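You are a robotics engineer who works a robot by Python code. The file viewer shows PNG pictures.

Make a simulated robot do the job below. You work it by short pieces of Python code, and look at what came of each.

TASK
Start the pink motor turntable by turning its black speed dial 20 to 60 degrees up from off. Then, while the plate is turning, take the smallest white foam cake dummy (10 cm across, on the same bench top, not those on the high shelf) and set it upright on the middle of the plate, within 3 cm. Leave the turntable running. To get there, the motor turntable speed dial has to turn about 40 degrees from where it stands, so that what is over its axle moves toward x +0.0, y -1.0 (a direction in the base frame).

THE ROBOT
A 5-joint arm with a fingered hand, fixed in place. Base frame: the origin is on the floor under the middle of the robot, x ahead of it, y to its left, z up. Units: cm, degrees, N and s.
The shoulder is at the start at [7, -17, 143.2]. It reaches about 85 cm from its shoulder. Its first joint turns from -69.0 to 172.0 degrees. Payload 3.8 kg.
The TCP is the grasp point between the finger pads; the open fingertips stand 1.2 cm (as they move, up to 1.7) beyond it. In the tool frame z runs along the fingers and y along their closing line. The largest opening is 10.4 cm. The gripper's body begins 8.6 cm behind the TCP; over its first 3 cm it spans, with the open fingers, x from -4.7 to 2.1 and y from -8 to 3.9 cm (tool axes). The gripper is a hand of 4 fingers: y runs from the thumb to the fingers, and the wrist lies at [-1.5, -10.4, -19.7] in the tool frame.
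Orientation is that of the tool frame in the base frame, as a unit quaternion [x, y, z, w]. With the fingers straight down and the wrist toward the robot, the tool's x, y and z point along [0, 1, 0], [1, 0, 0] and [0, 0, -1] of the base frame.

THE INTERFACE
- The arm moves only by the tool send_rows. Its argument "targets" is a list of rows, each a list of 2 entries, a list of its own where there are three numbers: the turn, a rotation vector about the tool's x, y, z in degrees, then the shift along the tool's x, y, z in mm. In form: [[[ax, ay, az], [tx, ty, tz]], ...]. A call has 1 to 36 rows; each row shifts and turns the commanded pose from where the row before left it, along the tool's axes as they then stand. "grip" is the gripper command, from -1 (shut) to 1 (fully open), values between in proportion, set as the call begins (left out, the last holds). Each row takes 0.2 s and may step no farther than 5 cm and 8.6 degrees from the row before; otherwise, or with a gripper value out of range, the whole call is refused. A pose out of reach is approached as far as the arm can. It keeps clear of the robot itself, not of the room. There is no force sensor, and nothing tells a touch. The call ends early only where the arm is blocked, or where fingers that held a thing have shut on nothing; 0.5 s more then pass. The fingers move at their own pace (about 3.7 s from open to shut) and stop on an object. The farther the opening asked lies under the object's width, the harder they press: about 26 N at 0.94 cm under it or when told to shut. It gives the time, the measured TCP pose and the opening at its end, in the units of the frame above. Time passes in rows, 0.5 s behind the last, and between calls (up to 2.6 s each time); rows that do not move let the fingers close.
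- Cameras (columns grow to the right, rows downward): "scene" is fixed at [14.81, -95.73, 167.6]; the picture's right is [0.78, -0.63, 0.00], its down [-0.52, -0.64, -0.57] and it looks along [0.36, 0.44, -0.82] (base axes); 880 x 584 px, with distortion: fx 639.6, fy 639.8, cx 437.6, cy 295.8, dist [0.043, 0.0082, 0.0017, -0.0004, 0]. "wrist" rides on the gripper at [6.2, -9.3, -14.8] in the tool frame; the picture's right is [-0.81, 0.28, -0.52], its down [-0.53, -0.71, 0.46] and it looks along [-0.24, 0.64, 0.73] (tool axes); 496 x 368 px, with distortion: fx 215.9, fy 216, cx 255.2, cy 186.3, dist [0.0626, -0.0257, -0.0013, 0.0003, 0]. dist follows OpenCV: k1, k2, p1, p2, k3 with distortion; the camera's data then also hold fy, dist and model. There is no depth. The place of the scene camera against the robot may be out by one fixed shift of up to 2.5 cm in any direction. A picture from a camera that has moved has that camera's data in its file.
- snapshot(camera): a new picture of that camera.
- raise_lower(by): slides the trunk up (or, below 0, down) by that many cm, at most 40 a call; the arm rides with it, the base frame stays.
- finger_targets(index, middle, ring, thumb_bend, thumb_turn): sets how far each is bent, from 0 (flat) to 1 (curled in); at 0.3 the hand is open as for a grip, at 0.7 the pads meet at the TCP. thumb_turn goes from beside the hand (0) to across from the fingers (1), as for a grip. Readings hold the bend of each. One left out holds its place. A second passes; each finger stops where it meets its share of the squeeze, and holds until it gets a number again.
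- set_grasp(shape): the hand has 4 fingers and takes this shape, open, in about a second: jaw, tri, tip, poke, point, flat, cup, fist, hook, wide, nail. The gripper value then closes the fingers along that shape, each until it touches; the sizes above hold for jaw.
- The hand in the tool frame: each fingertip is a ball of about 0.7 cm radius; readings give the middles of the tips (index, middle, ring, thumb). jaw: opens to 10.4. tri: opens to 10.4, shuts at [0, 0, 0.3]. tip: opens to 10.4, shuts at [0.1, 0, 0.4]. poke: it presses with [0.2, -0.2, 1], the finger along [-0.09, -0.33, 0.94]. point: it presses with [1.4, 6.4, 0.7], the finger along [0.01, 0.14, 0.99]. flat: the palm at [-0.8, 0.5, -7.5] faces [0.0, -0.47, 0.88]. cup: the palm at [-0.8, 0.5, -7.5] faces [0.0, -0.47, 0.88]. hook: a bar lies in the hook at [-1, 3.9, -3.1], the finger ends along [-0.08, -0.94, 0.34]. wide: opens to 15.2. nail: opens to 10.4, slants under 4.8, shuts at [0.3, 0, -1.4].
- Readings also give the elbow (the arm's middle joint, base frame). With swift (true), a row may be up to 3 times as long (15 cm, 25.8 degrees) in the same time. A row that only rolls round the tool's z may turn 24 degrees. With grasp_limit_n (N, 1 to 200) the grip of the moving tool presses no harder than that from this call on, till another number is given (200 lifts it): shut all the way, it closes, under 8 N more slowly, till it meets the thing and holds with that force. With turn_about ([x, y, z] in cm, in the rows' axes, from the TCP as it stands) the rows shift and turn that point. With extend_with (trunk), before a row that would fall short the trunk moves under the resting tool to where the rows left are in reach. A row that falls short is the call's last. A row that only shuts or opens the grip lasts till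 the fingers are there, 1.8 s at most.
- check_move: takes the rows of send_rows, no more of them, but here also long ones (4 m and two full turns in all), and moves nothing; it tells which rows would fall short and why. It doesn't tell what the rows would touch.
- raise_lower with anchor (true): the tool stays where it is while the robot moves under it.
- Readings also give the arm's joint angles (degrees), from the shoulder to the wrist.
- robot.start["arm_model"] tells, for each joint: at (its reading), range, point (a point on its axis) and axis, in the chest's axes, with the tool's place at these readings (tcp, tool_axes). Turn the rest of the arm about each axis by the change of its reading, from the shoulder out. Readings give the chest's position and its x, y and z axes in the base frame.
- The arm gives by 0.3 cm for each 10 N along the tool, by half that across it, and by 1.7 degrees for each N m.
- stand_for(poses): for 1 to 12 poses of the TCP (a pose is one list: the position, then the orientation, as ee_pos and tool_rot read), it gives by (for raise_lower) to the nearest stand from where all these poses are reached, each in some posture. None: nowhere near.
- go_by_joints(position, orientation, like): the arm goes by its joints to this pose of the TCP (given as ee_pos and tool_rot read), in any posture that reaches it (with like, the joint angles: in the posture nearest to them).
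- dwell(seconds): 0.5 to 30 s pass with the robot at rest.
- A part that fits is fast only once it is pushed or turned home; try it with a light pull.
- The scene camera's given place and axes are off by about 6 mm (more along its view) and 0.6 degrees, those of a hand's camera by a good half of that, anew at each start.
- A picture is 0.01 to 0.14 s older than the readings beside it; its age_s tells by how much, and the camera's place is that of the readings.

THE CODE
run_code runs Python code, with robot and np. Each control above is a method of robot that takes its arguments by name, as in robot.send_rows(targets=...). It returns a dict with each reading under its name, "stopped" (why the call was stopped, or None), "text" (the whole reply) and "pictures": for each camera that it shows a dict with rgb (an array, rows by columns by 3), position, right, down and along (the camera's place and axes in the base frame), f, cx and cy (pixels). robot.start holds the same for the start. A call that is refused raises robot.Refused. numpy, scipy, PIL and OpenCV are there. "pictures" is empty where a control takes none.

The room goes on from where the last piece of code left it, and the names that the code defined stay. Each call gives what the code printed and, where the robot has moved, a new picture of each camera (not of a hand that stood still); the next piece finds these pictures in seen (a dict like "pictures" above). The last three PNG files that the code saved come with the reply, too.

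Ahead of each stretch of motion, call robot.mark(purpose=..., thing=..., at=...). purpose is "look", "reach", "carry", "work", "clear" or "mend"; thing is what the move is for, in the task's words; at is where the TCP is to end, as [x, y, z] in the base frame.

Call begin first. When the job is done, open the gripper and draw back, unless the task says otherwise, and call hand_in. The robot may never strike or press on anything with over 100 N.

Request:
begin()

```text
The code runs in /workdir/runs/start0.
time_s: 0.0
ee_pos: [58.49, -40.14, 115.33]
tool_rot: [0.706, 0.708, 0.001, 0.0]
finger_gap: 10.34
shape: jaw
bend: [0.3, 0.3, 0.3, 0.3, 0.97]
fingertips: [[0.6, 5.91, 0.25], [-1.11, 5.98, 0.41], [-2.75, 5.95, -0.01], [0.03, -5.96, 0.21]]
joint angles: [-52.9, 138.5, 0.0, 89.5, 0.0, 0.6, 138.4]
elbow: [29.01, -39.63, 156.23]
trunk travel left (down, up): [-88.4, 5.6]
chest position: [-0.17, -0.04, 143.03]
chest axes: [[1.0, 0.0, -0.0001], [0.0, 1.0, 0.0002], [0.0001, -0.0002, 1.0]]
at 0 s; pictures: scene, wrist
```

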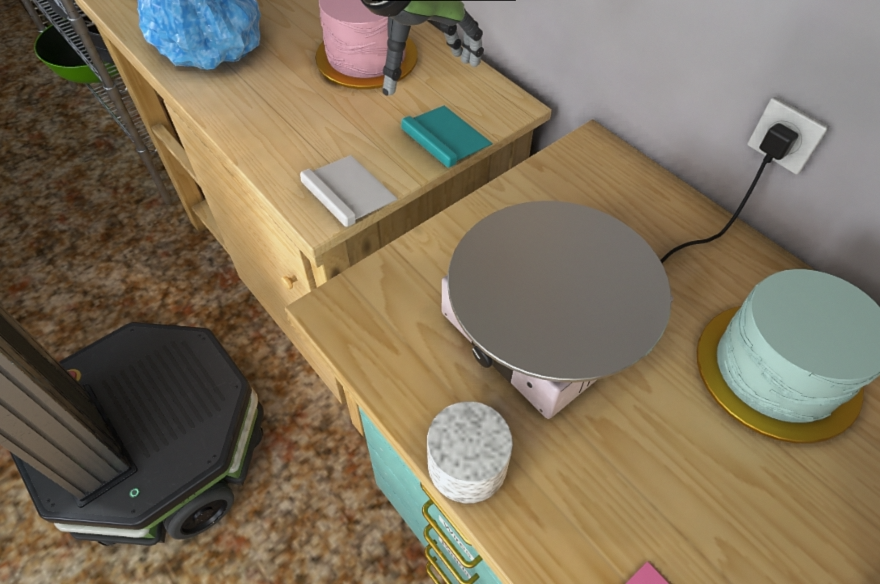

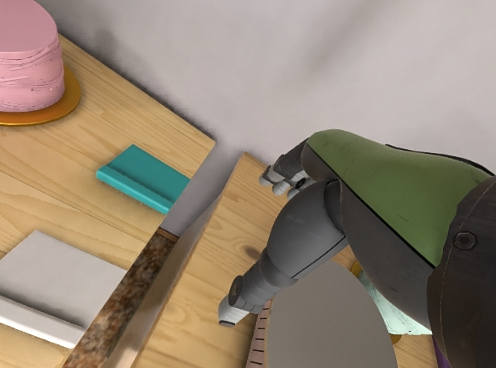

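```python
import numpy as np, cv2
from PIL import Image
s=robot.start
for k,v in s.items():
    if k!='pictures': print(k,v)
for c,p in s['pictures'].items():
    print(c,{k:v for k,v in p.items() if k!='rgb'})
im=s['pictures']['scene']['rgb']
Image.fromarray(im).save('scene0.png')
Image.fromarray(im[260:520,400:660]).resize((1040,1040),Image.BICUBIC).save('a.png')
Image.fromarray(s['pictures']['wrist']['rgb']).resize((1240,920),Image.BICUBIC).save('b.png')
```

```text
stopped None
text time_s: 0.0
ee_pos: [58.49, -40.14, 115.33]
tool_rot: [0.706, 0.708, 0.001, 0.0]
finger_gap: 10.34
shape: jaw
bend: [0.3, 0.3, 0.3, 0.3, 0.97]
fingertips: [[0.6, 5.91, 0.25], [-1.11, 5.98, 0.41], [-2.75, 5.95, -0.01], [0.03, -5.96, 0.21]]
joint angles: [-52.9, 138.5, 0.0, 89.5, 0.0, 0.6, 138.4]
elbow: [29.01, -39.63, 156.23]
trunk travel left (down, up): [-88.4, 5.6]
chest position: [-0.17, -0.04, 143.03]
chest axes: [[1.0, 0.0, -0.0001], [0.0, 1.0, 0.0002], [0.0001, -0.0002, 1.0]]
time_s 0.0
ee_pos [58.49, -40.14, 115.33]
tool_rot [0.706, 0.708, 0.001, 0.0]
finger_gap 10.34
shape jaw
bend [0.3, 0.3, 0.3, 0.3, 0.97]
fingertips [[0.6, 5.91, 0.25], [-1.11, 5.98, 0.41], [-2.75, 5.95, -0.01], [0.03, -5.96, 0.21]]
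joint angles [-52.9, 138.5, 0.0, 89.5, 0.0, 0.6, 138.4]
elbow [29.01, -39.63, 156.23]
trunk travel left (down, up) [-88.4, 5.6]
chest position [-0.17, -0.04, 143.03]
chest axes [[1.0, 0.0, -0.0001], [0.0, 1.0, 0.0002], [0.0001, -0.0002, 1.0]]
arm_model {'at': [-52.87, 138.47, 0.0, 89.5, 0.0, 0.59, 138.41], 'range': [[-66.0, 170.0], [-23.0, 147.0], [0.0, 0.0], [2.0, 144.0], [0.0, 0.0], [-115.0, 115.0], [-172.0, 172.0]], 'point': [[6.99, -10.01, 0.01], [6.99, -16.92, 0.01], [13.07, -23.67, 4.62], [29.04, -39.43, 13.0], [36.32, -41.45, 7.16], [48.06, -41.57, -8.13], [51.37, -41.56, -12.52]], 'axis': [[0.0, -1.0, 0.0002], [-0.6036, 0.0002, 0.7973], [0.0, 0.0, 0.0], [0.5286, 0.7487, 0.4], [0.0, 0.0, 0.0], [0.5286, 0.7487, 0.4], [0.6028, 0.0007, -0.7979]], 'slides': [False, False, False, False, False, False, False], 'tcp': [58.52, -40.05, -27.84], 'tool_axes': [[-0.0014, 1.0, -0.0001], [1.0, 0.0014, 0.0012], [0.0012, -0.0001, -1.0]]}
scene {'position': array([ 14.81, -95.73, 167.6 ]), 'right': array([ 0.776 , -0.6307,  0.    ]), 'down': array([-0.5202, -0.6401, -0.5654]), 'along': array([ 0.3566,  0.4388, -0.8248]), 'f': 639.6, 'cx': 437.6, 'cy': 295.8, 'fy': 639.8, 'dist': array([ 0.043 ,  0.0082,  0.0017, -0.0004,  0.    ]), 'model': 'radial', 'age_s': 0.025}
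wrist {'position': array([ 49.3 , -33.87, 130.  ]), 'right': array([ 0.2754, -0.8095,  0.5185]), 'down': array([-0.7114, -0.5344, -0.4563]), 'along': array([ 0.6465, -0.2432, -0.7232]), 'f': 215.9, 'cx': 255.2, 'cy': 186.3, 'fy': 216.0, 'dist': array([ 0.0626, -0.0257, -0.0013,  0.0003,  0.    ]), 'model': 'radial', 'age_s': 0.051}
at 0 s; pictures: scene0.png, a.png, b.png
```

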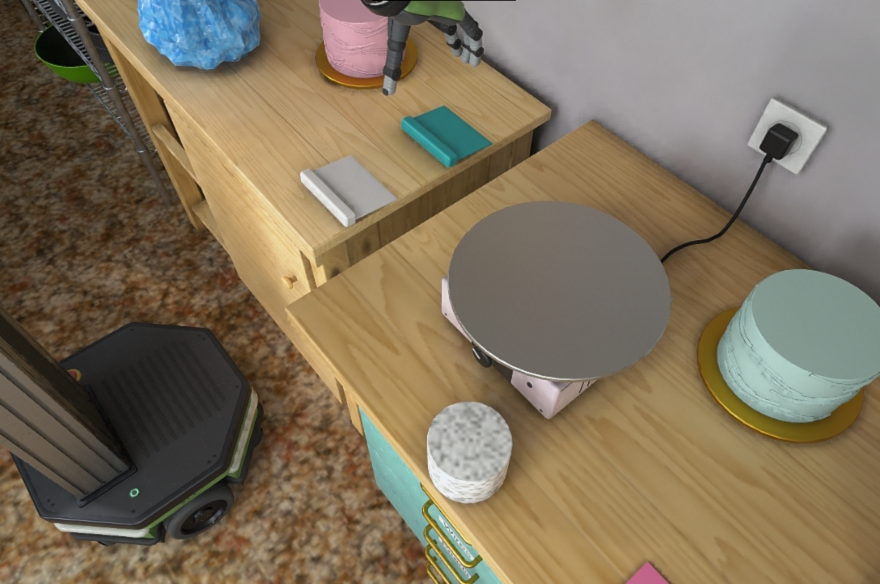

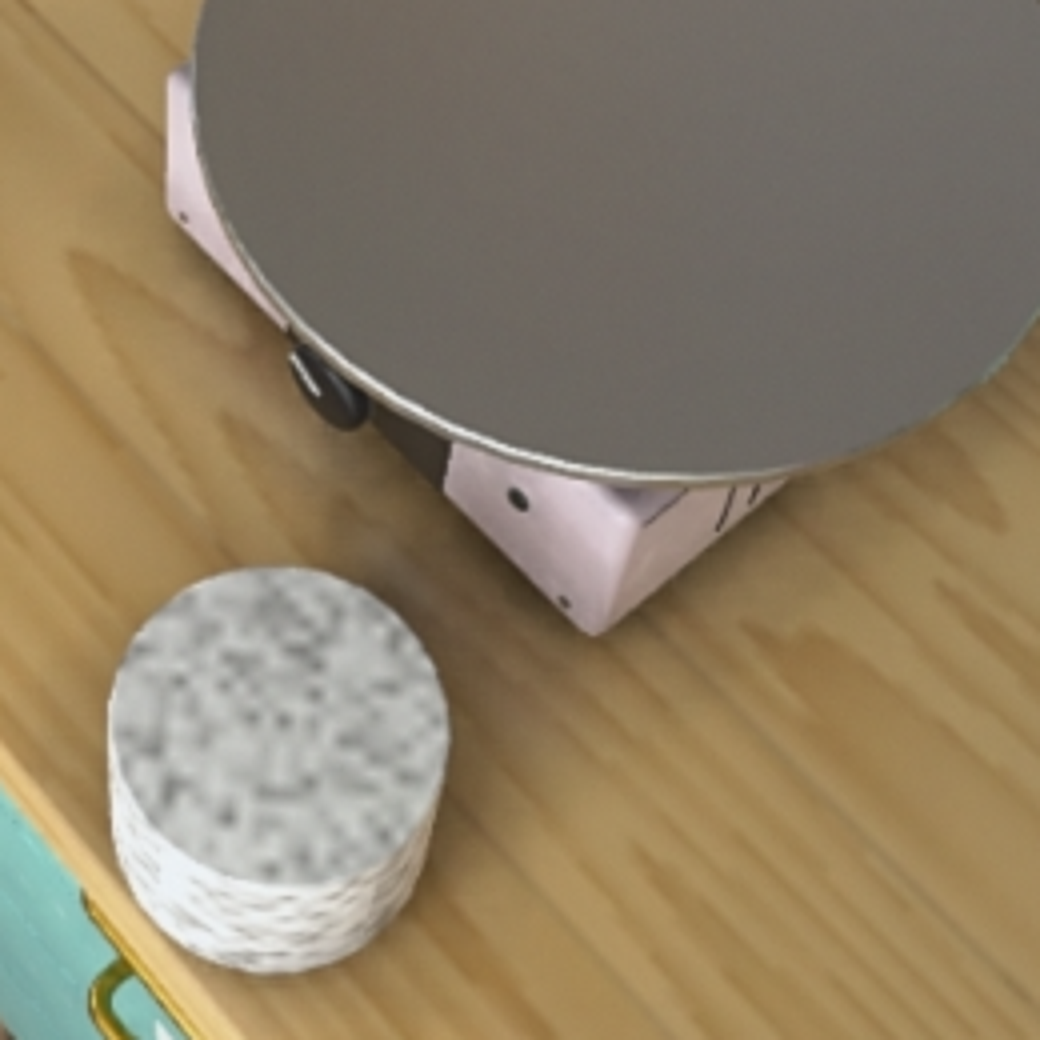

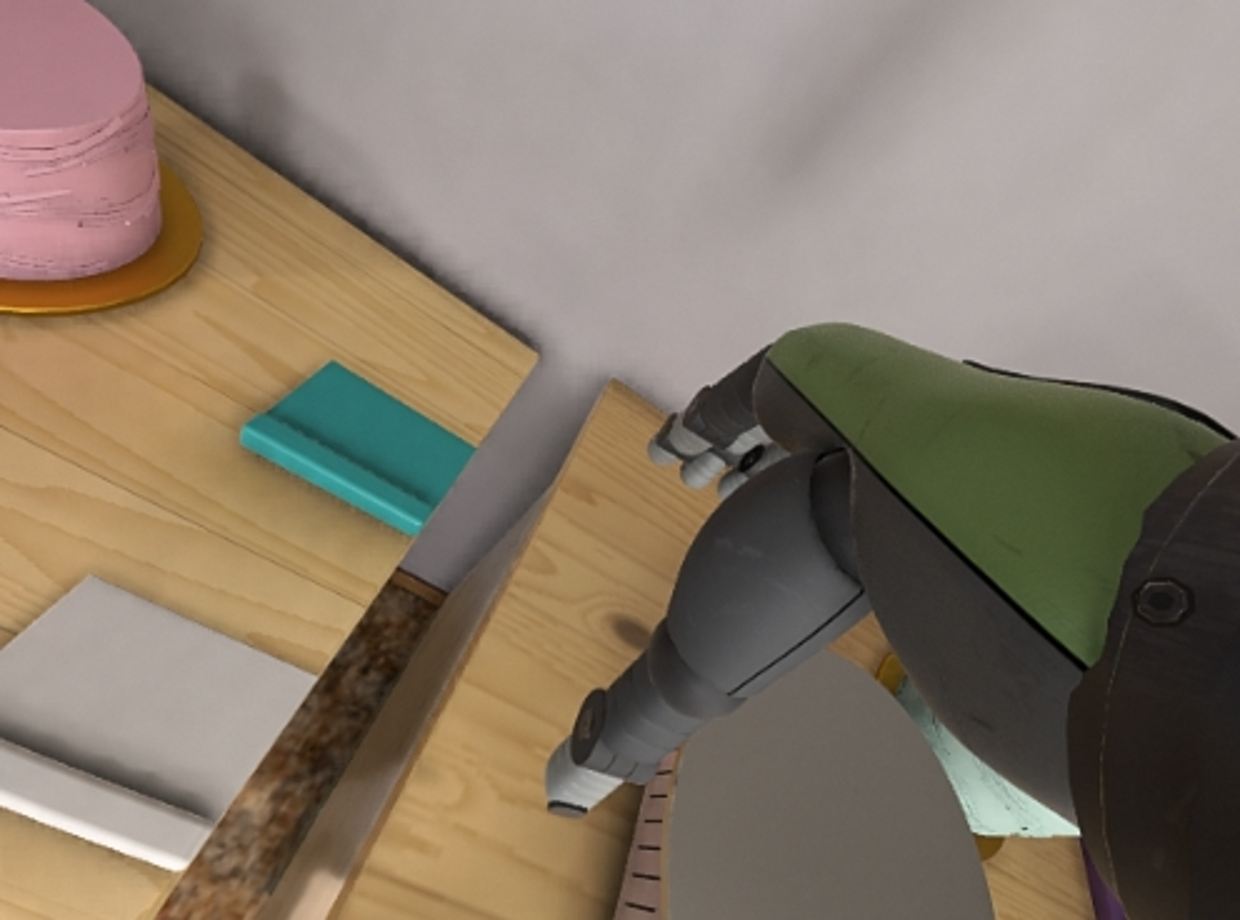

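```python
from scipy.spatial.transform import Rotation as R
from scipy.optimize import least_squares
def K(p): return np.array([[p['f'],0,p['cx']],[0,p.get('fy',p['f']),p['cy']],[0,0,1.]])
def Rc(p):
    M=np.array([p['right'],p['down'],p['along']]).T
    u,_,vt=np.linalg.svd(M); return u@vt
def ray(p,uv):
    n=cv2.undistortPoints(np.array([[uv]],float),K(p),np.array(p['dist'],float))[0,0]
    d=Rc(p)@np.array([n[0],n[1],1]); return d/np.linalg.norm(d)
def proj(p,X,off=np.zeros(3)):
    X=np.atleast_2d(np.array(X,float))
    Xc=(X-(np.array(p['position'])+off))@Rc(p)
    return cv2.projectPoints(Xc,np.zeros(3),np.zeros(3),K(p),np.array(p['dist'],float))[0][:,0]
def onz(p,uv,z,off=np.zeros(3)):
    d=ray(p,uv);o=np.array(p['position'])+off;return o+d*(z-o[2])/d[2]
def tri(obs):
    A=np.zeros((3,3));b=np.zeros(3)
    for p,uv in obs:
        d=ray(p,uv);M=np.eye(3)-np.outer(d,d);A+=M;b+=M@np.array(p['position'])
    X=np.linalg.solve(A,b)
    return X,[np.round(proj(p,X)[0]-uv,1) for p,uv in obs]
S0=s['pictures']['scene'];W0=s['pictures']['wrist']
np.set_printoptions(precision=2,suppress=True)
Rt=R.from_quat(s['tool_rot']).as_matrix()
tips=np.array(s['ee_pos'])+np.array(s['fingertips'])@Rt.T
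print(tips,proj(S0,tips),proj(W0,tips))
def crop(im,x0,y0,x1,y1,k,name,pts=None):
    c=np.array(Image.fromarray(im[y0:y1,x0:x1]).resize(((x1-x0)*k,(y1-y0)*k),Image.BICUBIC))
    if pts is not None:
        for u,v in pts:
            cv2.circle(c,(int(round((u-x0+.5)*k-.5)),int(round((v-y0+.5)*k-.5))),2,(255,0,0),-1)
    Image.fromarray(c).save(name)
crop(S0['rgb'],360,0,620,180,5,'a.png',proj(S0,tips))
crop(S0['rgb'],270,130,470,330,5,'c.png')
crop(W0['rgb'],0,100,330,368,4,'b.png',proj(W0,tips))
```

```text
[[ 64.4  -39.52 115.09]
 [ 64.47 -41.23 114.93]
 [ 64.45 -42.87 115.34]
 [ 52.53 -40.13 115.11]] [[460.32  55.13]
 [469.06  62.19]
 [477.22  65.56]
 [391.72  93.85]] [[265.09 177.26]
 [277.52 186.46]
 [292.19 193.21]
 [228.3  305.83]]
at 0 s; pictures: a.png, c.png, b.png
```

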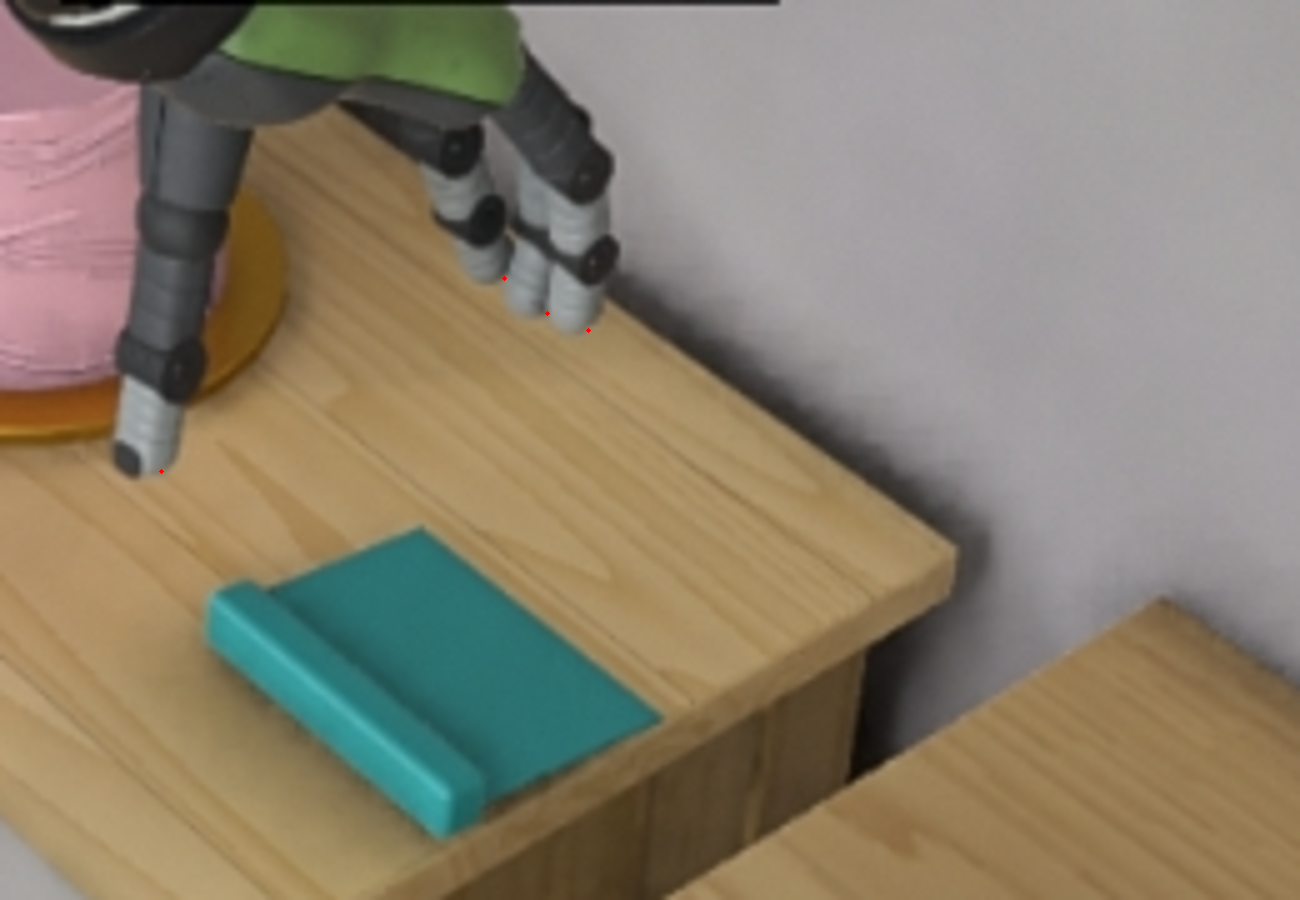

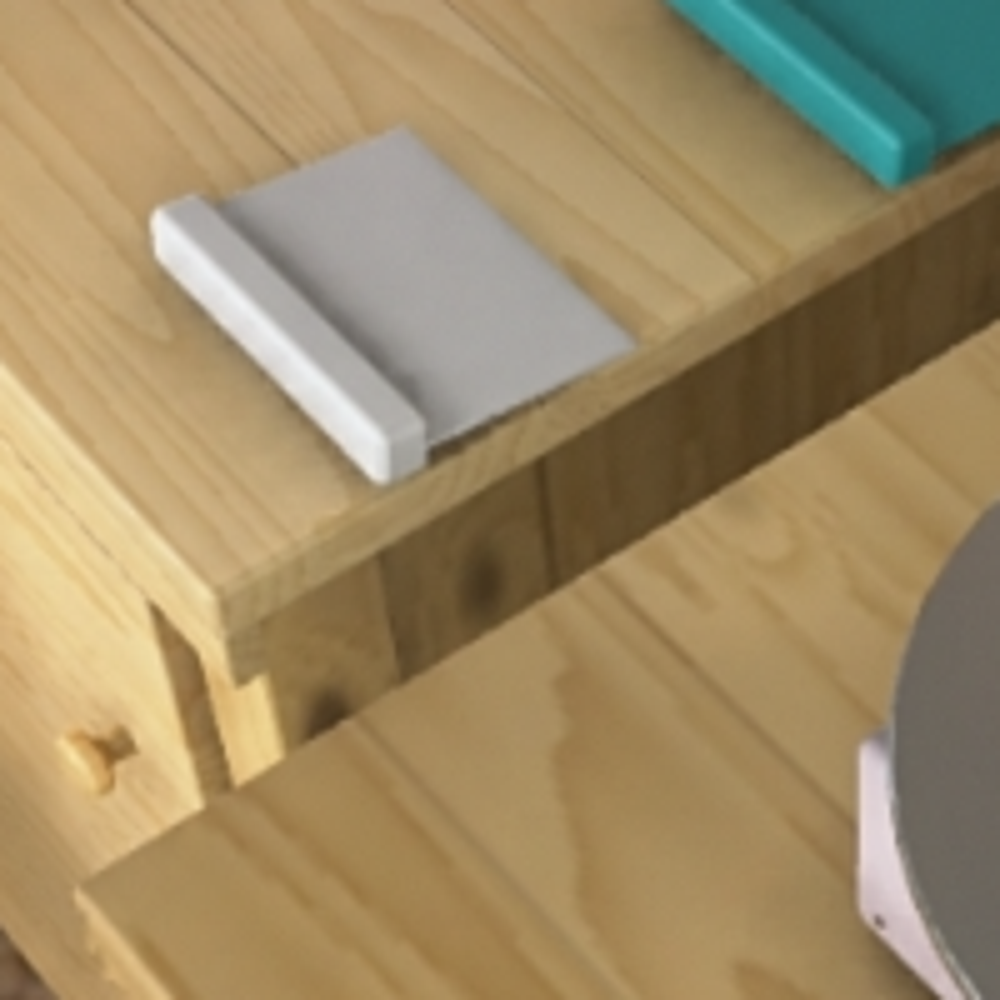

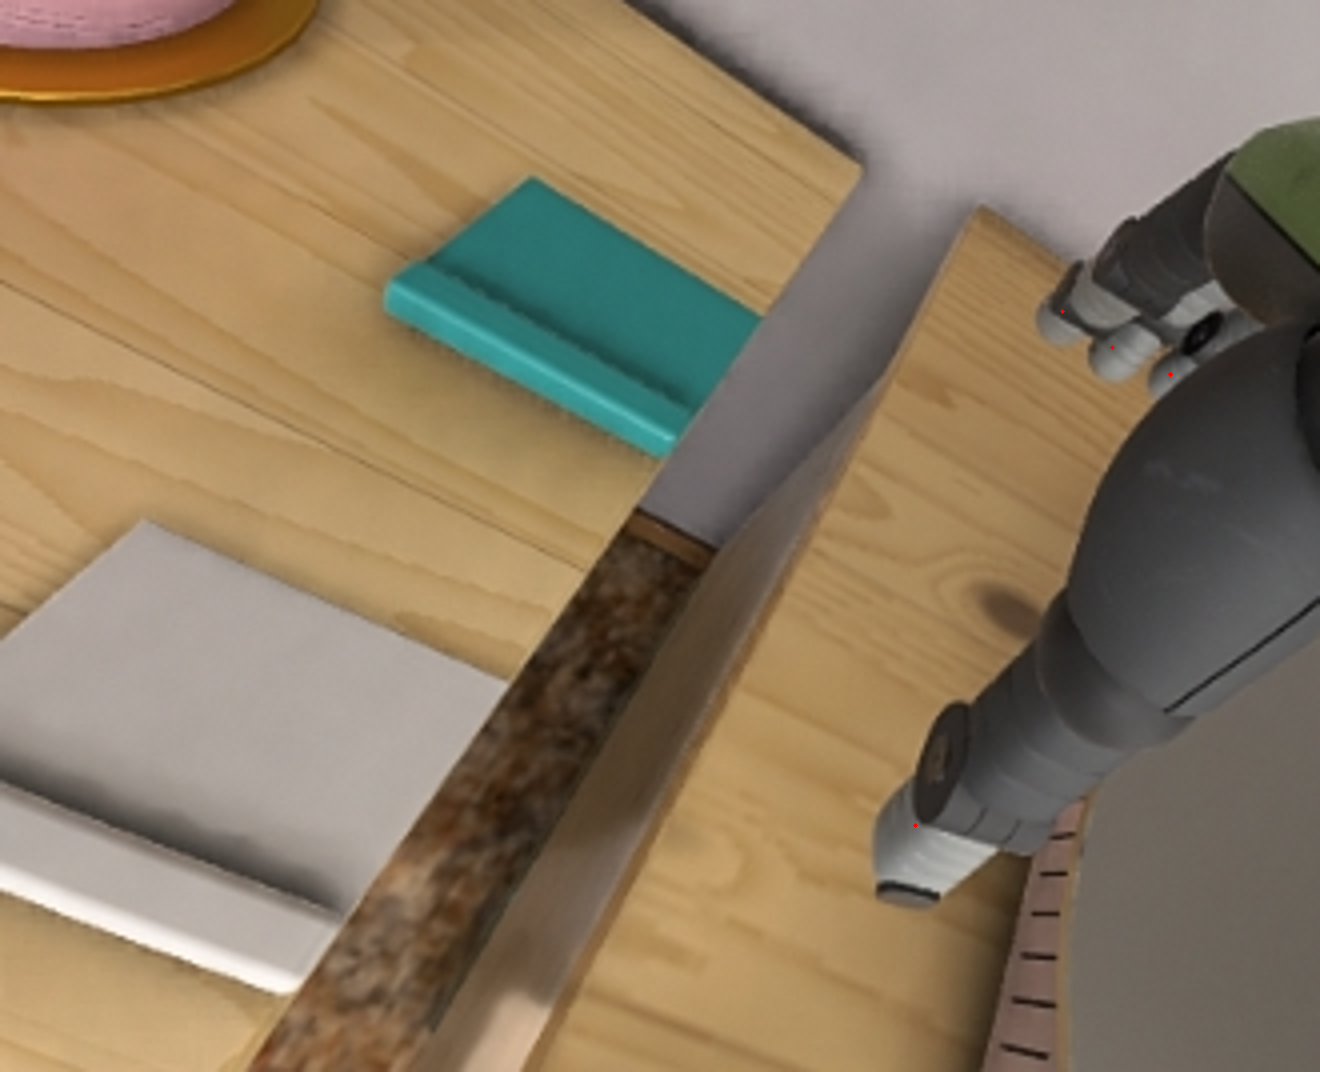

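```python
def U(x,y,x0,y0,k): return np.array([x0+(x+.5)/k-.5,y0+(y+.5)/k-.5])
pairs={'c1':(U(957,548,360,0,5),U(863,168,0,100,4)),
'c2':(U(1163,598,360,0,5),U(981,204,0,100,4)),
'teal':(U(421,526,360,0,5),U(533,176,0,100,4)),
'teal2':(U(662,718,360,0,5),U(765,318,0,100,4)),
'white':(U(403,125,270,130,5),U(145,519,0,100,4)),
'white2':(U(637,345,270,130,5),U(507,684,0,100,4))}
for k,(a,b) in pairs.items(): print(k,tri([(S0,a),(W0,b)]))
crop(S0['rgb'],430,190,690,430,5,'a.png')
crop(S0['rgb'],455,325,535,405,14,'b.png')
crop(S0['rgb'],410,390,530,520,9,'c.png')
```

```text
c1 (array([ 93.63, -32.95,  86.81]), [array([-0.2,  0.2]), array([ 0.1, -0.2])])
c2 (array([ 95.78, -41.07,  88.48]), [array([-0.3,  0.5]), array([ 0.2, -0.3])])
teal (array([ 78.33, -19.54,  87.39]), [array([ 0.3, -0.3]), array([-0.3,  0.3])])
teal2 (array([ 78.42, -33.16,  87.29]), [array([ 0.1, -0.1]), array([-0.1,  0.1])])
white (array([ 56.93, -19.27,  87.11]), [array([ 0.7, -0.1]), array([-1.2,  0.5])])
white2 (array([ 56.93, -32.98,  87.08]), [array([ 0.1, -0. ]), array([-0.1,  0.1])])
at 0 s; pictures: a.png, b.png, c.png
```

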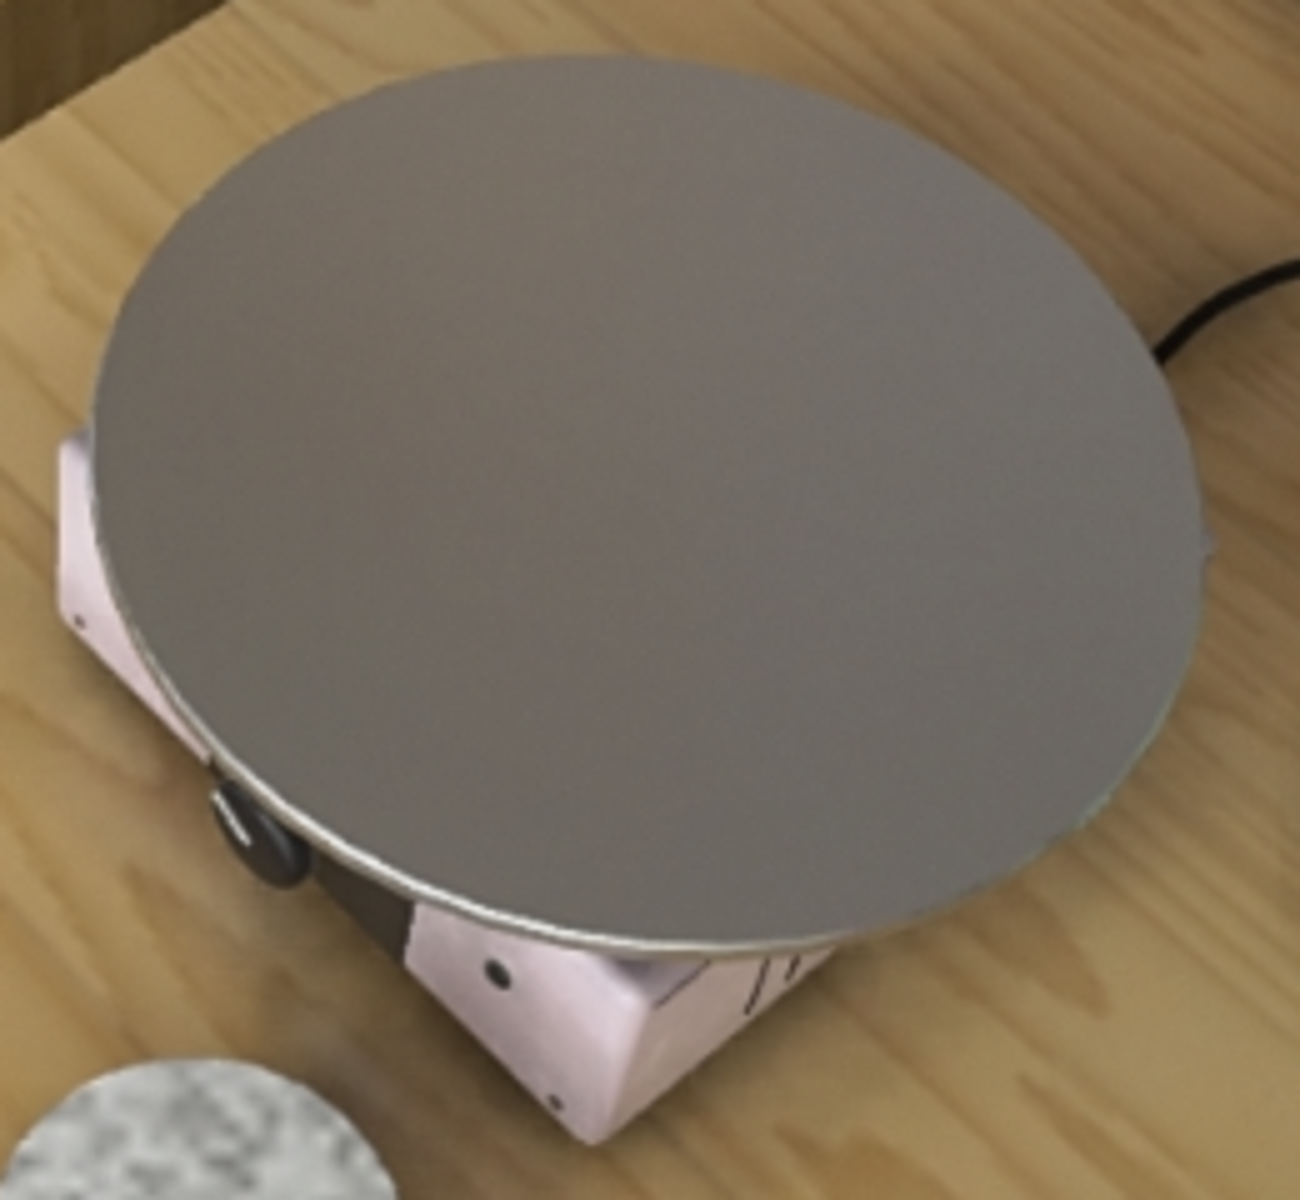

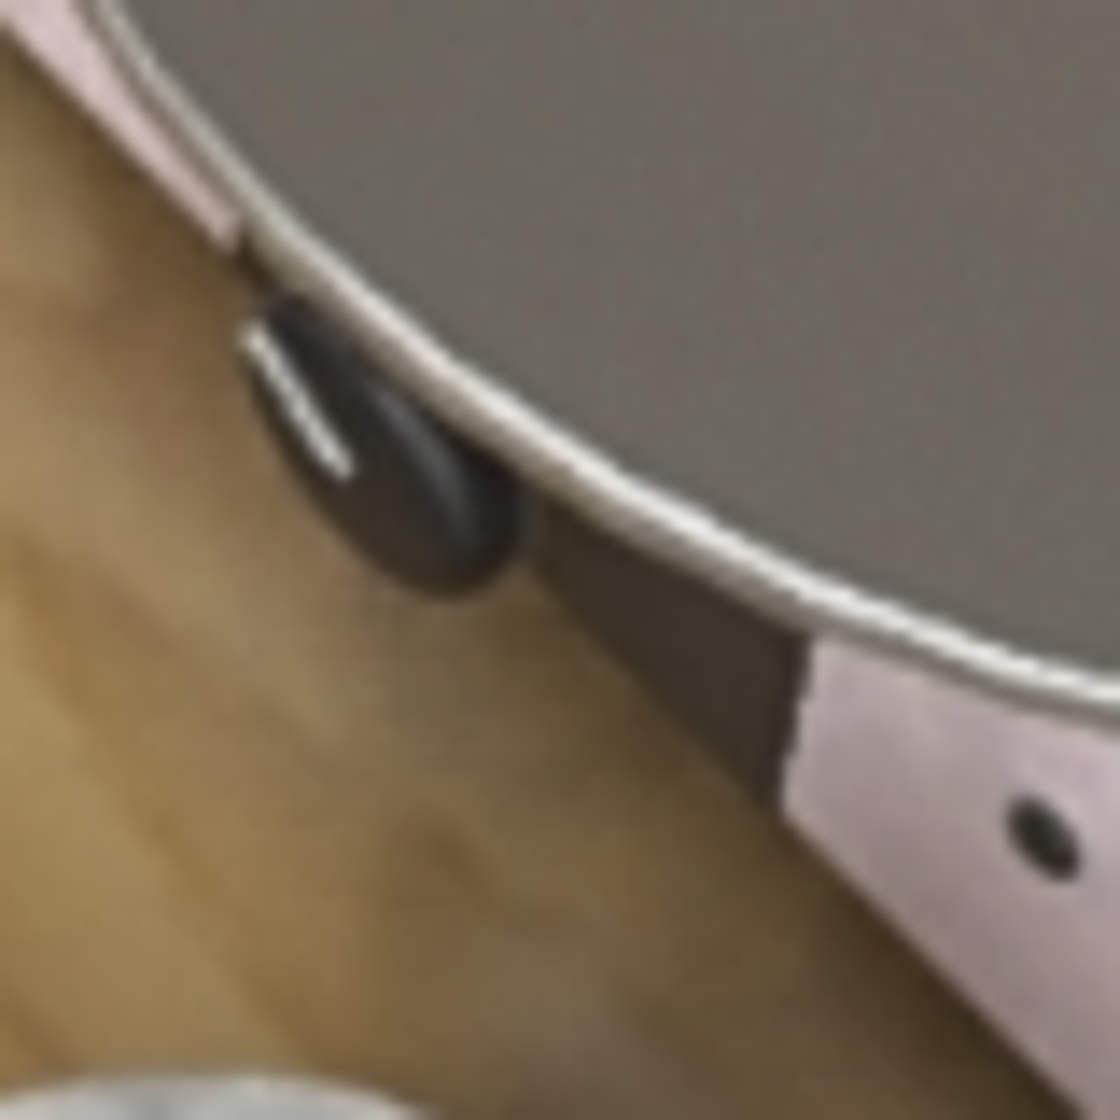

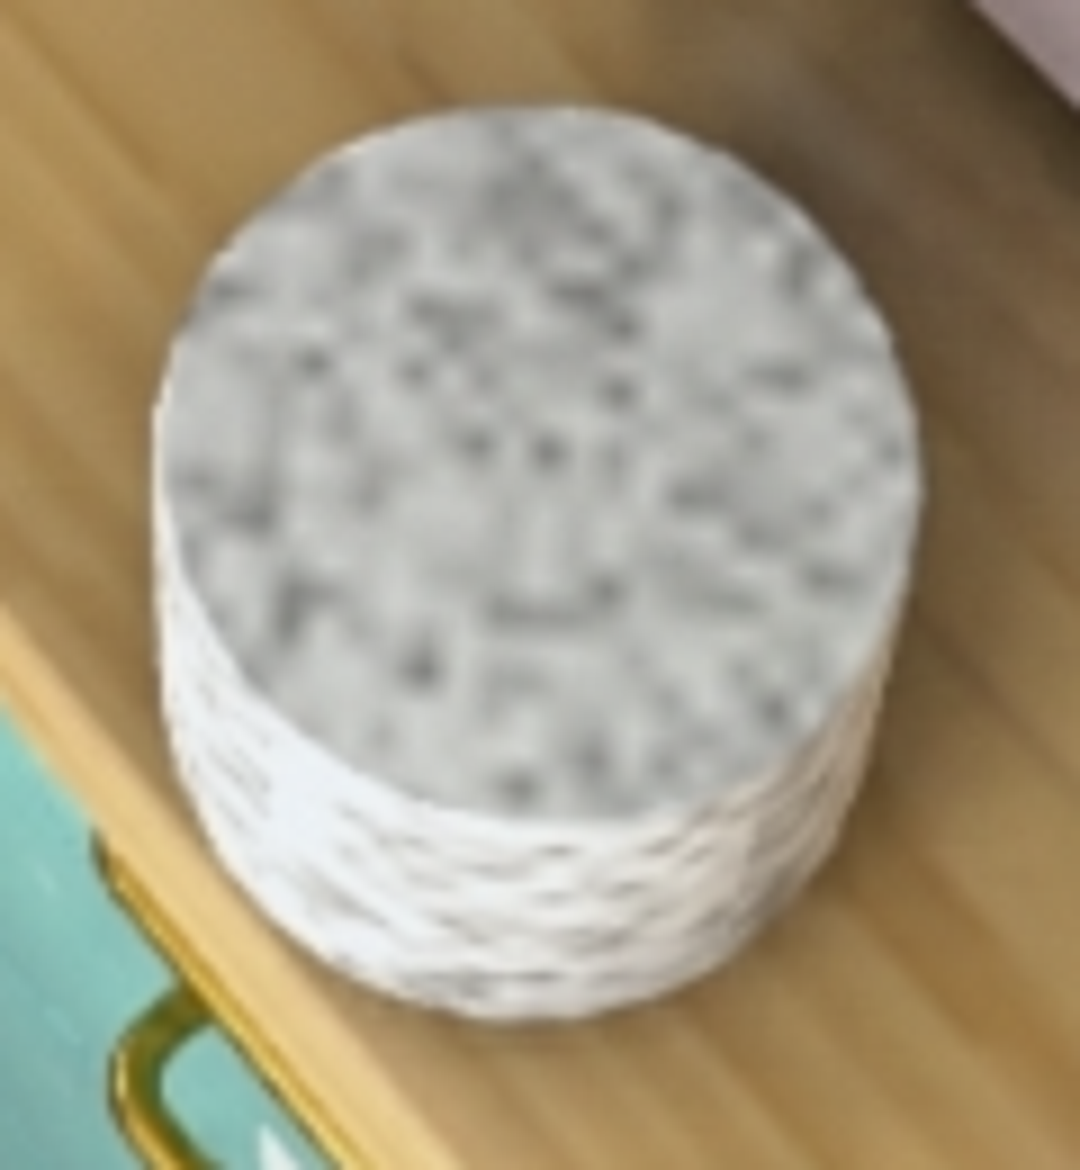

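```python
def fitcirc(P):
    P=np.array(P)[:,:2];A=np.c_[2*P,np.ones(len(P))];b=(P**2).sum(1)
    c=np.linalg.lstsq(A,b,rcond=None)[0];r=np.sqrt(c[2]+c[0]**2+c[1]**2)
    return c[:2],round(r,2),round(np.std(np.linalg.norm(P-c[:2],axis=1)),3)
plate=[U(x,y,430,190,5) for x,y in [(93,420),(125,295),(200,198),(340,100),(580,54),(760,77),(900,126),(1050,227),(1160,370),(1203,540),(1180,680),(1100,800),(950,897),(720,940),(560,925),(415,882),(280,802),(170,680),(110,550)]]
dtop=[U(x,y,410,390,9) for x,y in [(540,103),(340,152),(215,265),(165,420),(195,600),(290,730),(420,802),(570,822),(720,785),(850,680),(918,490),(880,310),(740,160)]]
dbot=[U(x,y,410,390,9) for x,y in [(175,750),(230,870),(340,965),(530,1022),(700,970),(820,850)]]
platew=[np.array([(x+.5)/2.5-.5,(y+.5)/2.5-.5]) for x,y in [(668,900),(670,820),(682,750),(835,653),(880,682),(930,745),(970,825),(992,910)]]
for z in (94,96,98,99,100,101,102,104):
    print(z,'plate',fitcirc([onz(S0,u,z) for u in plate]),fitcirc([onz(W0,u,z) for u in platew]))
for z in (94,95,96,97,98,99): print(z,'dtop',fitcirc([onz(S0,u,z) for u in dtop]))
for z in (87,88,88.5,89,90): print(z,'dbot',fitcirc([onz(S0,u,z) for u in dbot]))
for n,u in [('bench corner',U(77,888,270,130,5)),('bench edge',(360,403)),('bench edge',(500,560)),('baseL',U(62,612,430,190,5)),('baseR',U(595,1146,430,190,5)),('baseRside',U(838,950,430,190,5)),('panelL',U(210,765,430,190,5)),('panelR',U(405,965,430,190,5)),('c2',pairs['c2'][0])]:
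    print(n,onz(S0,u,88.5),onz(S0,u,89.5))
for z in (95,96,97,98,99): print(z,onz(S0,U(62,443,430,190,5),z),onz(S0,U(640,1000,430,190,5),z))
for z in (91,92,93,94,95): print(z,'dial',onz(S0,U(352,470,455,325,14),z))
```

```text
94 plate (array([ 61.47, -65.27]), np.float64(15.45), np.float64(0.094)) (array([ 58.99, -73.43]), np.float64(16.69), np.float64(0.086))
96 plate (array([ 60.2, -66.1]), np.float64(15.03), np.float64(0.092)) (array([ 58.45, -71.24]), np.float64(15.76), np.float64(0.081))
98 plate (array([ 58.93, -66.92]), np.float64(14.61), np.float64(0.089)) (array([ 57.92, -69.04]), np.float64(14.84), np.float64(0.076))
99 plate (array([ 58.3 , -67.34]), np.float64(14.4), np.float64(0.088)) (array([ 57.65, -67.94]), np.float64(14.37), np.float64(0.074))
100 plate (array([ 57.66, -67.75]), np.float64(14.19), np.float64(0.087)) (array([ 57.38, -66.84]), np.float64(13.91), np.float64(0.072))
101 plate (array([ 57.03, -68.17]), np.float64(13.98), np.float64(0.085)) (array([ 57.11, -65.74]), np.float64(13.45), np.float64(0.069))
102 plate (array([ 56.4 , -68.58]), np.float64(13.77), np.float64(0.084)) (array([ 56.84, -64.64]), np.float64(12.98), np.float64(0.067))
104 plate (array([ 55.13, -69.41]), np.float64(13.35), np.float64(0.081)) (array([ 56.3 , -62.44]), np.float64(12.06), np.float64(0.062))
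94 dtop (array([ 36.39, -75.29]), np.float64(5.06), np.float64(0.021))
95 dtop (array([ 36.1 , -75.57]), np.float64(4.99), np.float64(0.021))
96 dtop (array([ 35.8 , -75.84]), np.float64(4.92), np.float64(0.02))
97 dtop (array([ 35.51, -76.12]), np.float64(4.85), np.float64(0.02))
98 dtop (array([ 35.22, -76.4 ]), np.float64(4.78), np.float64(0.02))
99 dtop (array([ 34.92, -76.68]), np.float64(4.71), np.float64(0.02))
87 dbot (array([ 36.04, -75.56]), np.float64(5.0), np.float64(0.026))
88 dbot (array([ 35.77, -75.81]), np.float64(4.94), np.float64(0.026))
88.5 dbot (array([ 35.64, -75.93]), np.float64(4.91), np.float64(0.026))
89 dbot (array([ 35.51, -76.06]), np.float64(4.88), np.float64(0.025))
90 dbot (array([ 35.25, -76.31]), np.float64(4.82), np.float64(0.025))
bench corner [ 30.23 -41.01  88.5 ] [ 30.04 -41.7   89.5 ]
bench edge [ 29.94 -60.61  88.5 ] [ 29.75 -61.05  89.5 ]
bench edge [ 31.21 -87.04  88.5 ] [ 31.   -87.15  89.5 ]
baseL [ 47.69 -56.31  88.5 ] [ 47.27 -56.8   89.5 ]
baseR [ 47.98 -78.17  88.5 ] [ 47.56 -78.39  89.5 ]
baseRside [ 57.22 -78.25  88.5 ] [ 56.68 -78.47  89.5 ]
panelL [ 47.67 -62.99  88.5 ] [ 47.25 -63.41  89.5 ]
panelR [ 47.68 -71.14  88.5 ] [ 47.27 -71.45  89.5 ]
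c2 [ 95.92 -41.02  88.5 ] [ 94.89 -41.71  89.5 ]
95 [ 48.56 -55.18  95.  ] [ 48.88 -77.55  95.  ]
96 [ 48.1  -55.73  96.  ] [ 48.41 -77.8   96.  ]
97 [ 47.63 -56.29  97.  ] [ 47.94 -78.05  97.  ]
98 [ 47.17 -56.85  98.  ] [ 47.47 -78.3   98.  ]
99 [ 46.7  -57.41  99.  ] [ 47.   -78.55  99.  ]
91 dial [ 45.89 -66.56  91.  ]
92 dial [ 45.49 -66.94  92.  ]
93 dial [ 45.08 -67.32  93.  ]
94 dial [ 44.68 -67.7   94.  ]
95 dial [ 44.27 -68.08  95.  ]
at 0 s; pictures: none, as the robot has not moved
```

```python
AM=s['arm_model']; q0=np.array(AM['at']); AP=np.array(AM['point']); AX=np.array(AM['axis']); JI=[0,1,3,5,6]
RNG=np.array(AM['range'])[JI]; CH0=np.array(s['chest position'])
T0=np.array(AM['tool_axes']).T; u_,_,v_=np.linalg.svd(T0); T0=u_@v_
def rod(a,t):
    a=a/np.linalg.norm(a);Kx=np.array([[0,-a[2],a[1]],[a[2],0,-a[0]],[-a[1],a[0],0]])
    return np.eye(3)+np.sin(t)*Kx+(1-np.cos(t))*Kx@Kx
def fk(q,h=0,full=False):
    Rm=np.eye(3);t=np.zeros(3);pts=[]
    for k,j in enumerate(JI):
        pts.append(Rm@AP[j]+t)
        Rj=rod(AX[j],np.radians(q[k]-q0[j])); t=t+Rm@(AP[j]-Rj@AP[j]); Rm=Rm@Rj
    o=CH0+OFF+[0,0,h]
    p=Rm@np.array(AM['tcp'])+t+o
    if full: return p,Rm@T0,np.array(pts)+o
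    return p,Rm@T0
OFF=np.zeros(3); qs=q0[JI]; OFF=np.array(s['ee_pos'])-fk(qs)[0]; print(OFF,fk(qs,0,True))
def ik6(p,Rd,x0):
    def f(x):
        pp,RR=fk(x[:5],x[5]); return np.r_[pp-p,30*R.from_matrix(Rd.T@RR).as_rotvec()]
    r=least_squares(f,x0,bounds=(np.r_[RNG[:,0],-88],np.r_[RNG[:,1],5.5]))
    return r.x,np.linalg.norm(r.fun)
G=np.array([46.2,-67.2,92.7])
Rh=np.array([[0,0,1],[0,-1,0],[1,0,0.]]).T
rng=np.random.default_rng(0)
def allik(p,Rd,n=14):
    sols=[]
    for i in range(n):
        x0=np.r_[rng.uniform(RNG[:,0],RNG[:,1]),rng.uniform(-60,0)]
        x,e=ik6(p,Rd,x0)
        if e<.05 and not any(np.abs(x-y).max()<1 for y in sols): sols.append(x)
    return sols
for pit in (15,30,45):
  for th in (-30,-10,10,30):
    Rd=rod(np.array([1.,0,0]),np.radians(th))@rod(np.array([0,1.,0]),np.radians(pit))@Rh
    print(pit,th,[(x.round(0),fk(x[:5],x[5],True)[2][2].round(0)) for x in allik(G,Rd)])
# hand shape from the scene picture
def ontoolx(uv,x):
    d=Rt.T@ray(S0,np.array(uv)+[3.5,4]);o=Rt.T@(S0['position']-np.array(s['ee_pos']));return o+d*(x-o[0])/d[0]
for n,u,x in [('ringPIP',(590,175),-3.6),('ringDIP',(597,260),-3.5),('ringMCP',(510,85),-3.4),('idxPIP',(460,148),0),('idxDIP',(487,217),0),('thIP',(180,370),-.9),('thMP',(183,215),0),('thbase',(200,120),0)]:
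    print(n,ontoolx(U(*u,360,0,5),x))
```

```text
[ 0.14 -0.05  0.14] (array([ 58.49, -40.14, 115.33]), array([[-0.,  1.,  0.],
       [ 1.,  0., -0.],
       [-0.,  0., -1.]]), array([[  6.96, -10.1 , 143.18],
       [  6.96, -17.01, 143.18],
       [ 29.01, -39.52, 156.17],
       [ 48.03, -41.66, 135.04],
       [ 51.34, -41.65, 130.65]]))
15 -30 []
15 -10 [(array([122.,  46.,  50., -80.,  50., -88.]), array([ 25., -42.,  70.]))]
15 10 [(array([121.,  48.,  49., -91.,  65., -83.]), array([ 25., -42.,  74.]))]
15 30 [(array([124.,  49.,  42., -98.,  78., -80.]), array([ 24., -43.,  79.]))]
30 -30 [(array([110.,  49.,  64., -80.,  34., -85.]), array([ 27., -42.,  69.]))]
30 -10 [(array([110.,  50.,  61., -92.,  47., -80.]), array([ 26., -43.,  74.]))]
30 10 [(array([-23.,  70.,  75., -19., 166., -15.]), array([  5., -49., 116.])), (array([ 114.,   51.,   53., -100.,   58.,  -76.]), array([ 25., -43.,  79.]))]
30 30 [(array([ 121.,   52.,   38., -104.,   68.,  -72.]), array([ 23., -44.,  84.])), (array([ -43.,   90.,   72.,   -1., -152.,  -18.]), array([  9., -51., 123.]))]
45 -30 [(array([ 90.,  55.,  79., -90.,  38., -75.]), array([ 26., -45.,  71.]))]
45 -10 [(array([  97.,   54.,   69., -100.,   45.,  -71.]), array([ 27., -44.,  77.]))]
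45 10 [(array([ -57.,  102.,   77.,  -18., -157.,  -16.]), array([ 15., -50., 129.])), (array([ 105.,   53.,   55., -107.,   52.,  -68.]), array([ 26., -44.,  84.]))]
45 30 [(array([ 115.,   54.,   35., -108.,   59.,  -64.]), array([ 24., -44.,  90.])), (array([ -58.,  104.,   64.,   12., -145.,  -17.]), array([ 15., -50., 128.]))]
ringPIP [-3.6   5.53 -4.53]
ringDIP [-3.5   6.06 -1.84]
ringMCP [-3.4   2.93 -7.88]
idxPIP [ 0.    4.37 -3.91]
idxDIP [-0.    5.36 -1.52]
thIP [-0.9  -5.33 -2.45]
thMP [ 0.   -4.33 -5.79]
thbase [-0.   -3.69 -7.99]
at 0 s; pictures: none, as the robot has not moved
```

```python
def seg(a,b,ra,rb,n=4): return [np.r_[np.array(a)*(1-t)+np.array(b)*t,ra*(1-t)+rb*t] for t in np.linspace(0,1,n)]
def handpts(w=2.45):
    H=[]
    H+=seg((0,-w,.5),(0,-w*.7-1.2,-2.3),.7,.95,3)+seg((0,-w*.7-1.2,-2.3),(0,-w*.35-2.2,-5.8),.95,1.2,3)+seg((0,-w*.35-2.2,-5.8),(0,-3.5,-9),1.2,2,3)
    H+=seg((.3,w,.6),(.5,w*.5+1.9,-3.7),.7,.95,4)+seg((.5,w*.5+1.9,-3.7),(.5,2.6,-7.5),.95,1.3,3)
    for x in (-1.1,-2.8):
        H+=seg((x,2.7,-7.7),(x,1.5,-3.5),1.3,1,3)+seg((x,1.5,-3.5),(x,-.5,-2.2),1,1,2)+seg((x,-.5,-2.2),(x,-2,-3.5),1,.8,2)
    for x in (-3.2,.6):
        H+=seg((x,2.4,-8.6),(x,-3,-11.5),1.5,1.6,4)+seg((x,1,-8),(x,-4,-10),1.5,1.5,3)
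    H+=seg((-1.5,-5.5,-13.2),(-1.5,-10.4,-19.7),3.6,4.2,4)
    H+=[np.array([6.2,-9.3,-14.8,2.8])]
    return np.array(H)
ENV=dict(zb=88.5,dum=np.array([35.7,-75.9]),dtop=96.,pl=np.array([58.3,-67.3]),pr=14.4,pz=99.3,hx=47.7)
def sdcyl(P,c,r,z0,z1):
    d=np.c_[np.linalg.norm(P[:,:2]-c,axis=1)-r,np.maximum(z0-P[:,2],P[:,2]-z1)]
    return np.linalg.norm(np.maximum(d,0),axis=1)+np.minimum(d.max(1),0)
def sdbox(P,lo,hi):
    d=np.maximum(np.array(lo)-P,P-np.array(hi));return np.linalg.norm(np.maximum(d,0),axis=1)+np.minimum(d.max(1),0)
def clear(p,Rm,H):
    P=p+H[:,:3]@Rm.T;r=H[:,3];E=ENV
    return np.array([(sdbox(P,(30,-200,0),(96,-41,E['zb']))-r).min(),(sdcyl(P,E['dum'],5,E['zb'],E['dtop'])-r).min(),(sdcyl(P,E['pl'],E['pr'],E['pz']-.8,E['pz'])-r).min(),(sdbox(P,(E['hx'],E['pl'][1]-11,80),(70,E['pl'][1]+11,E['pz']-2))-r).min()])
H=handpts(3.0)
PC=np.array([.1,0,.55])
def desc(x):
    p,Rm=fk(x[:5],x[5]);y=Rm[:,1];z=Rm[:,2]
    return dict(q=x.round(0),th=round(np.degrees(np.arctan2(-y[2],-y[1])),1),off=round(np.degrees(np.arcsin(y[0])),1),z=z.round(2),tilt=round(np.degrees(np.arccos(z[0]))),cl=clear(p,Rm,H).round(1))
def solve(th,x0,lo=RNG[:,0]+2,hi=RNG[:,1]-2,hfix=None,wt=.02):
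    def f(x):
        p,Rm=fk(x[:5],x[5]);y=Rm[:,1];z=Rm[:,2]
        return np.r_[10*(p+Rm@PC-G),2*(np.degrees(np.arctan2(-y[2],-y[1]))-th),.1*np.degrees(np.arcsin(y[0])),wt*np.degrees(np.arccos(z[0])),3*np.minimum(clear(p,Rm,H)-[1.2,1.5,1.2,0.3],0),0 if hfix is None else 5*(x[5]-hfix)]
    r=least_squares(f,x0,bounds=(np.r_[lo,-88],np.r_[hi,5.5]));return r.x,r.cost
for nm,x0 in [('pos',[-23,70,75,-19,160,-15]),('neg',[-43,90,72,-1,-152,-18])]:
    for th in (-50,-40,-30,-20,-10,0,10,20,30,40,50):
        x,c=solve(th,np.array(x0,float));print(nm,round(c,2),desc(x))
```

```text
pos 37.09 {'q': array([23., 42.,  4., 39., 51.,  0.]), 'th': np.float64(-49.9), 'off': np.float64(35.9), 'z': array([ 0.61, -0.22, -0.76]), 'tilt': 52, 'cl': array([ 1.9,  3.2, -0.9, -1. ])}
pos 34.98 {'q': array([  5.,  73., 100., -85.,  76., -34.]), 'th': np.float64(-39.8), 'off': np.float64(16.7), 'z': array([ 0.13, -0.6 , -0.79]), 'tilt': 83, 'cl': array([ 1.9,  6. , -1.3, -0.2])}
pos 21.17 {'q': array([ -9.,  69.,  92., -66., 101., -21.]), 'th': np.float64(-30.0), 'off': np.float64(12.2), 'z': array([ 0.32, -0.41, -0.85]), 'tilt': 71, 'cl': array([ 2.2,  4.6, -0.8, -0. ])}
pos 1.04 {'q': array([-36.,  92.,  97., -65., 170., -25.]), 'th': np.float64(-20.0), 'off': np.float64(-10.1), 'z': array([ 0.69, -0.36, -0.63]), 'tilt': 46, 'cl': array([2.4, 2.9, 1.1, 0.4])}
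pos 0.5 {'q': array([-28.,  79.,  90., -48., 158., -19.]), 'th': np.float64(-10.0), 'off': np.float64(-4.5), 'z': array([ 0.72, -0.18, -0.67]), 'tilt': 44, 'cl': array([2.9, 1.5, 1.2, 0.7])}
pos 0.8 {'q': array([-27.,  77.,  88., -45., 170., -18.]), 'th': np.float64(-0.0), 'off': np.float64(-10.1), 'z': array([ 0.81, -0.14, -0.58]), 'tilt': 36, 'cl': array([2.4, 1.4, 2.4, 0.4])}
pos 1.1 {'q': array([-21.,  68.,  83., -39., 170., -15.]), 'th': np.float64(10.0), 'off': np.float64(-12.7), 'z': array([ 0.86, -0.11, -0.5 ]), 'tilt': 31, 'cl': array([2.2, 1.4, 2.3, 0.2])}
pos 2.13 {'q': array([-14.,  59.,  76., -35., 170., -11.]), 'th': np.float64(20.0), 'off': np.float64(-16.8), 'z': array([ 0.9 , -0.13, -0.42]), 'tilt': 26, 'cl': array([2. , 1.3, 2.1, 0. ])}
pos 2.25 {'q': array([ -6.,  50.,  63., -24., 170.,  -5.]), 'th': np.float64(30.0), 'off': np.float64(-17.0), 'z': array([ 0.93, -0.13, -0.35]), 'tilt': 22, 'cl': array([1.6, 1.2, 2. , 0. ])}
pos 1.67 {'q': array([  6.,  41.,  38.,  -5., 168.,   1.]), 'th': np.float64(40.0), 'off': np.float64(-15.5), 'z': array([ 0.96, -0.14, -0.25]), 'tilt': 16, 'cl': array([1. , 1.5, 2.1, 0.1])}
pos 3.47 {'q': array([ 19.,  37.,  17.,   1., 170.,   5.]), 'th': np.float64(50.0), 'off': np.float64(-20.1), 'z': array([ 0.94, -0.26, -0.23]), 'tilt': 20, 'cl': array([ 0.9,  2.8,  1.7, -0.2])}
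neg 18.76 {'q': array([ -64.,  115.,   95.,  -92., -170.,  -29.]), 'th': np.float64(-48.5), 'off': np.float64(-11.0), 'z': array([ 0.65, -0.64, -0.4 ]), 'tilt': 49, 'cl': array([-0.4,  4.6,  0.6,  0.4])}
neg 1.4 {'q': array([ -64.,  114.,   95.,  -86., -163.,  -27.]), 'th': np.float64(-40.0), 'off': np.float64(-12.7), 'z': array([ 0.7 , -0.57, -0.43]), 'tilt': 46, 'cl': array([1.2, 4.2, 1. , 0.3])}
neg 1.08 {'q': array([ -64.,  112.,   94.,  -76., -159.,  -24.]), 'th': np.float64(-30.0), 'off': np.float64(-11.4), 'z': array([ 0.72, -0.46, -0.51]), 'tilt': 44, 'cl': array([2. , 3.4, 1.1, 0.3])}
neg 0.79 {'q': array([ -64.,  111.,   91.,  -64., -157.,  -20.]), 'th': np.float64(-20.0), 'off': np.float64(-8.6), 'z': array([ 0.72, -0.34, -0.61]), 'tilt': 44, 'cl': array([2.4, 2.6, 1.1, 0.5])}
neg 0.52 {'q': array([ -52.,  100.,   90.,  -48., -170.,  -19.]), 'th': np.float64(-10.0), 'off': np.float64(-4.9), 'z': array([ 0.71, -0.18, -0.68]), 'tilt': 45, 'cl': array([2.9, 1.5, 1.2, 0.6])}
neg 0.8 {'q': array([ -42.,   91.,   90.,  -45., -170.,  -20.]), 'th': np.float64(-0.0), 'off': np.float64(-10.1), 'z': array([ 0.8 , -0.14, -0.58]), 'tilt': 36, 'cl': array([2.4, 1.4, 2.4, 0.4])}
neg 1.07 {'q': array([ -36.,   84.,   89.,  -41., -167.,  -19.]), 'th': np.float64(10.0), 'off': np.float64(-12.7), 'z': array([ 0.87, -0.11, -0.48]), 'tilt': 30, 'cl': array([2.1, 1.4, 2.4, 0.2])}
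neg 1.77 {'q': array([ -31.,   79.,   88.,  -40., -162.,  -19.]), 'th': np.float64(20.0), 'off': np.float64(-16.0), 'z': array([ 0.92, -0.15, -0.37]), 'tilt': 23, 'cl': array([1.7, 1.3, 2.4, 0.1])}
neg 1.59 {'q': array([ -28.,   74.,   85.,  -35., -158.,  -17.]), 'th': np.float64(30.0), 'off': np.float64(-15.5), 'z': array([ 0.95, -0.14, -0.28]), 'tilt': 18, 'cl': array([1.2, 1.4, 2.4, 0.1])}
neg 1.58 {'q': array([ -43.,   89.,   86.,  -29., -129.,  -18.]), 'th': np.float64(40.0), 'off': np.float64(-15.3), 'z': array([ 0.96, -0.13, -0.25]), 'tilt': 17, 'cl': array([1.1, 1.4, 2. , 0.1])}
neg 1.45 {'q': array([ -48.,   93.,   83.,  -20., -116.,  -18.]), 'th': np.float64(50.0), 'off': np.float64(-14.8), 'z': array([ 0.96, -0.11, -0.24]), 'tilt': 15, 'cl': array([1.1, 1.4, 1.7, 0.1])}
at 0 s; pictures: none, as the robot has not moved
```

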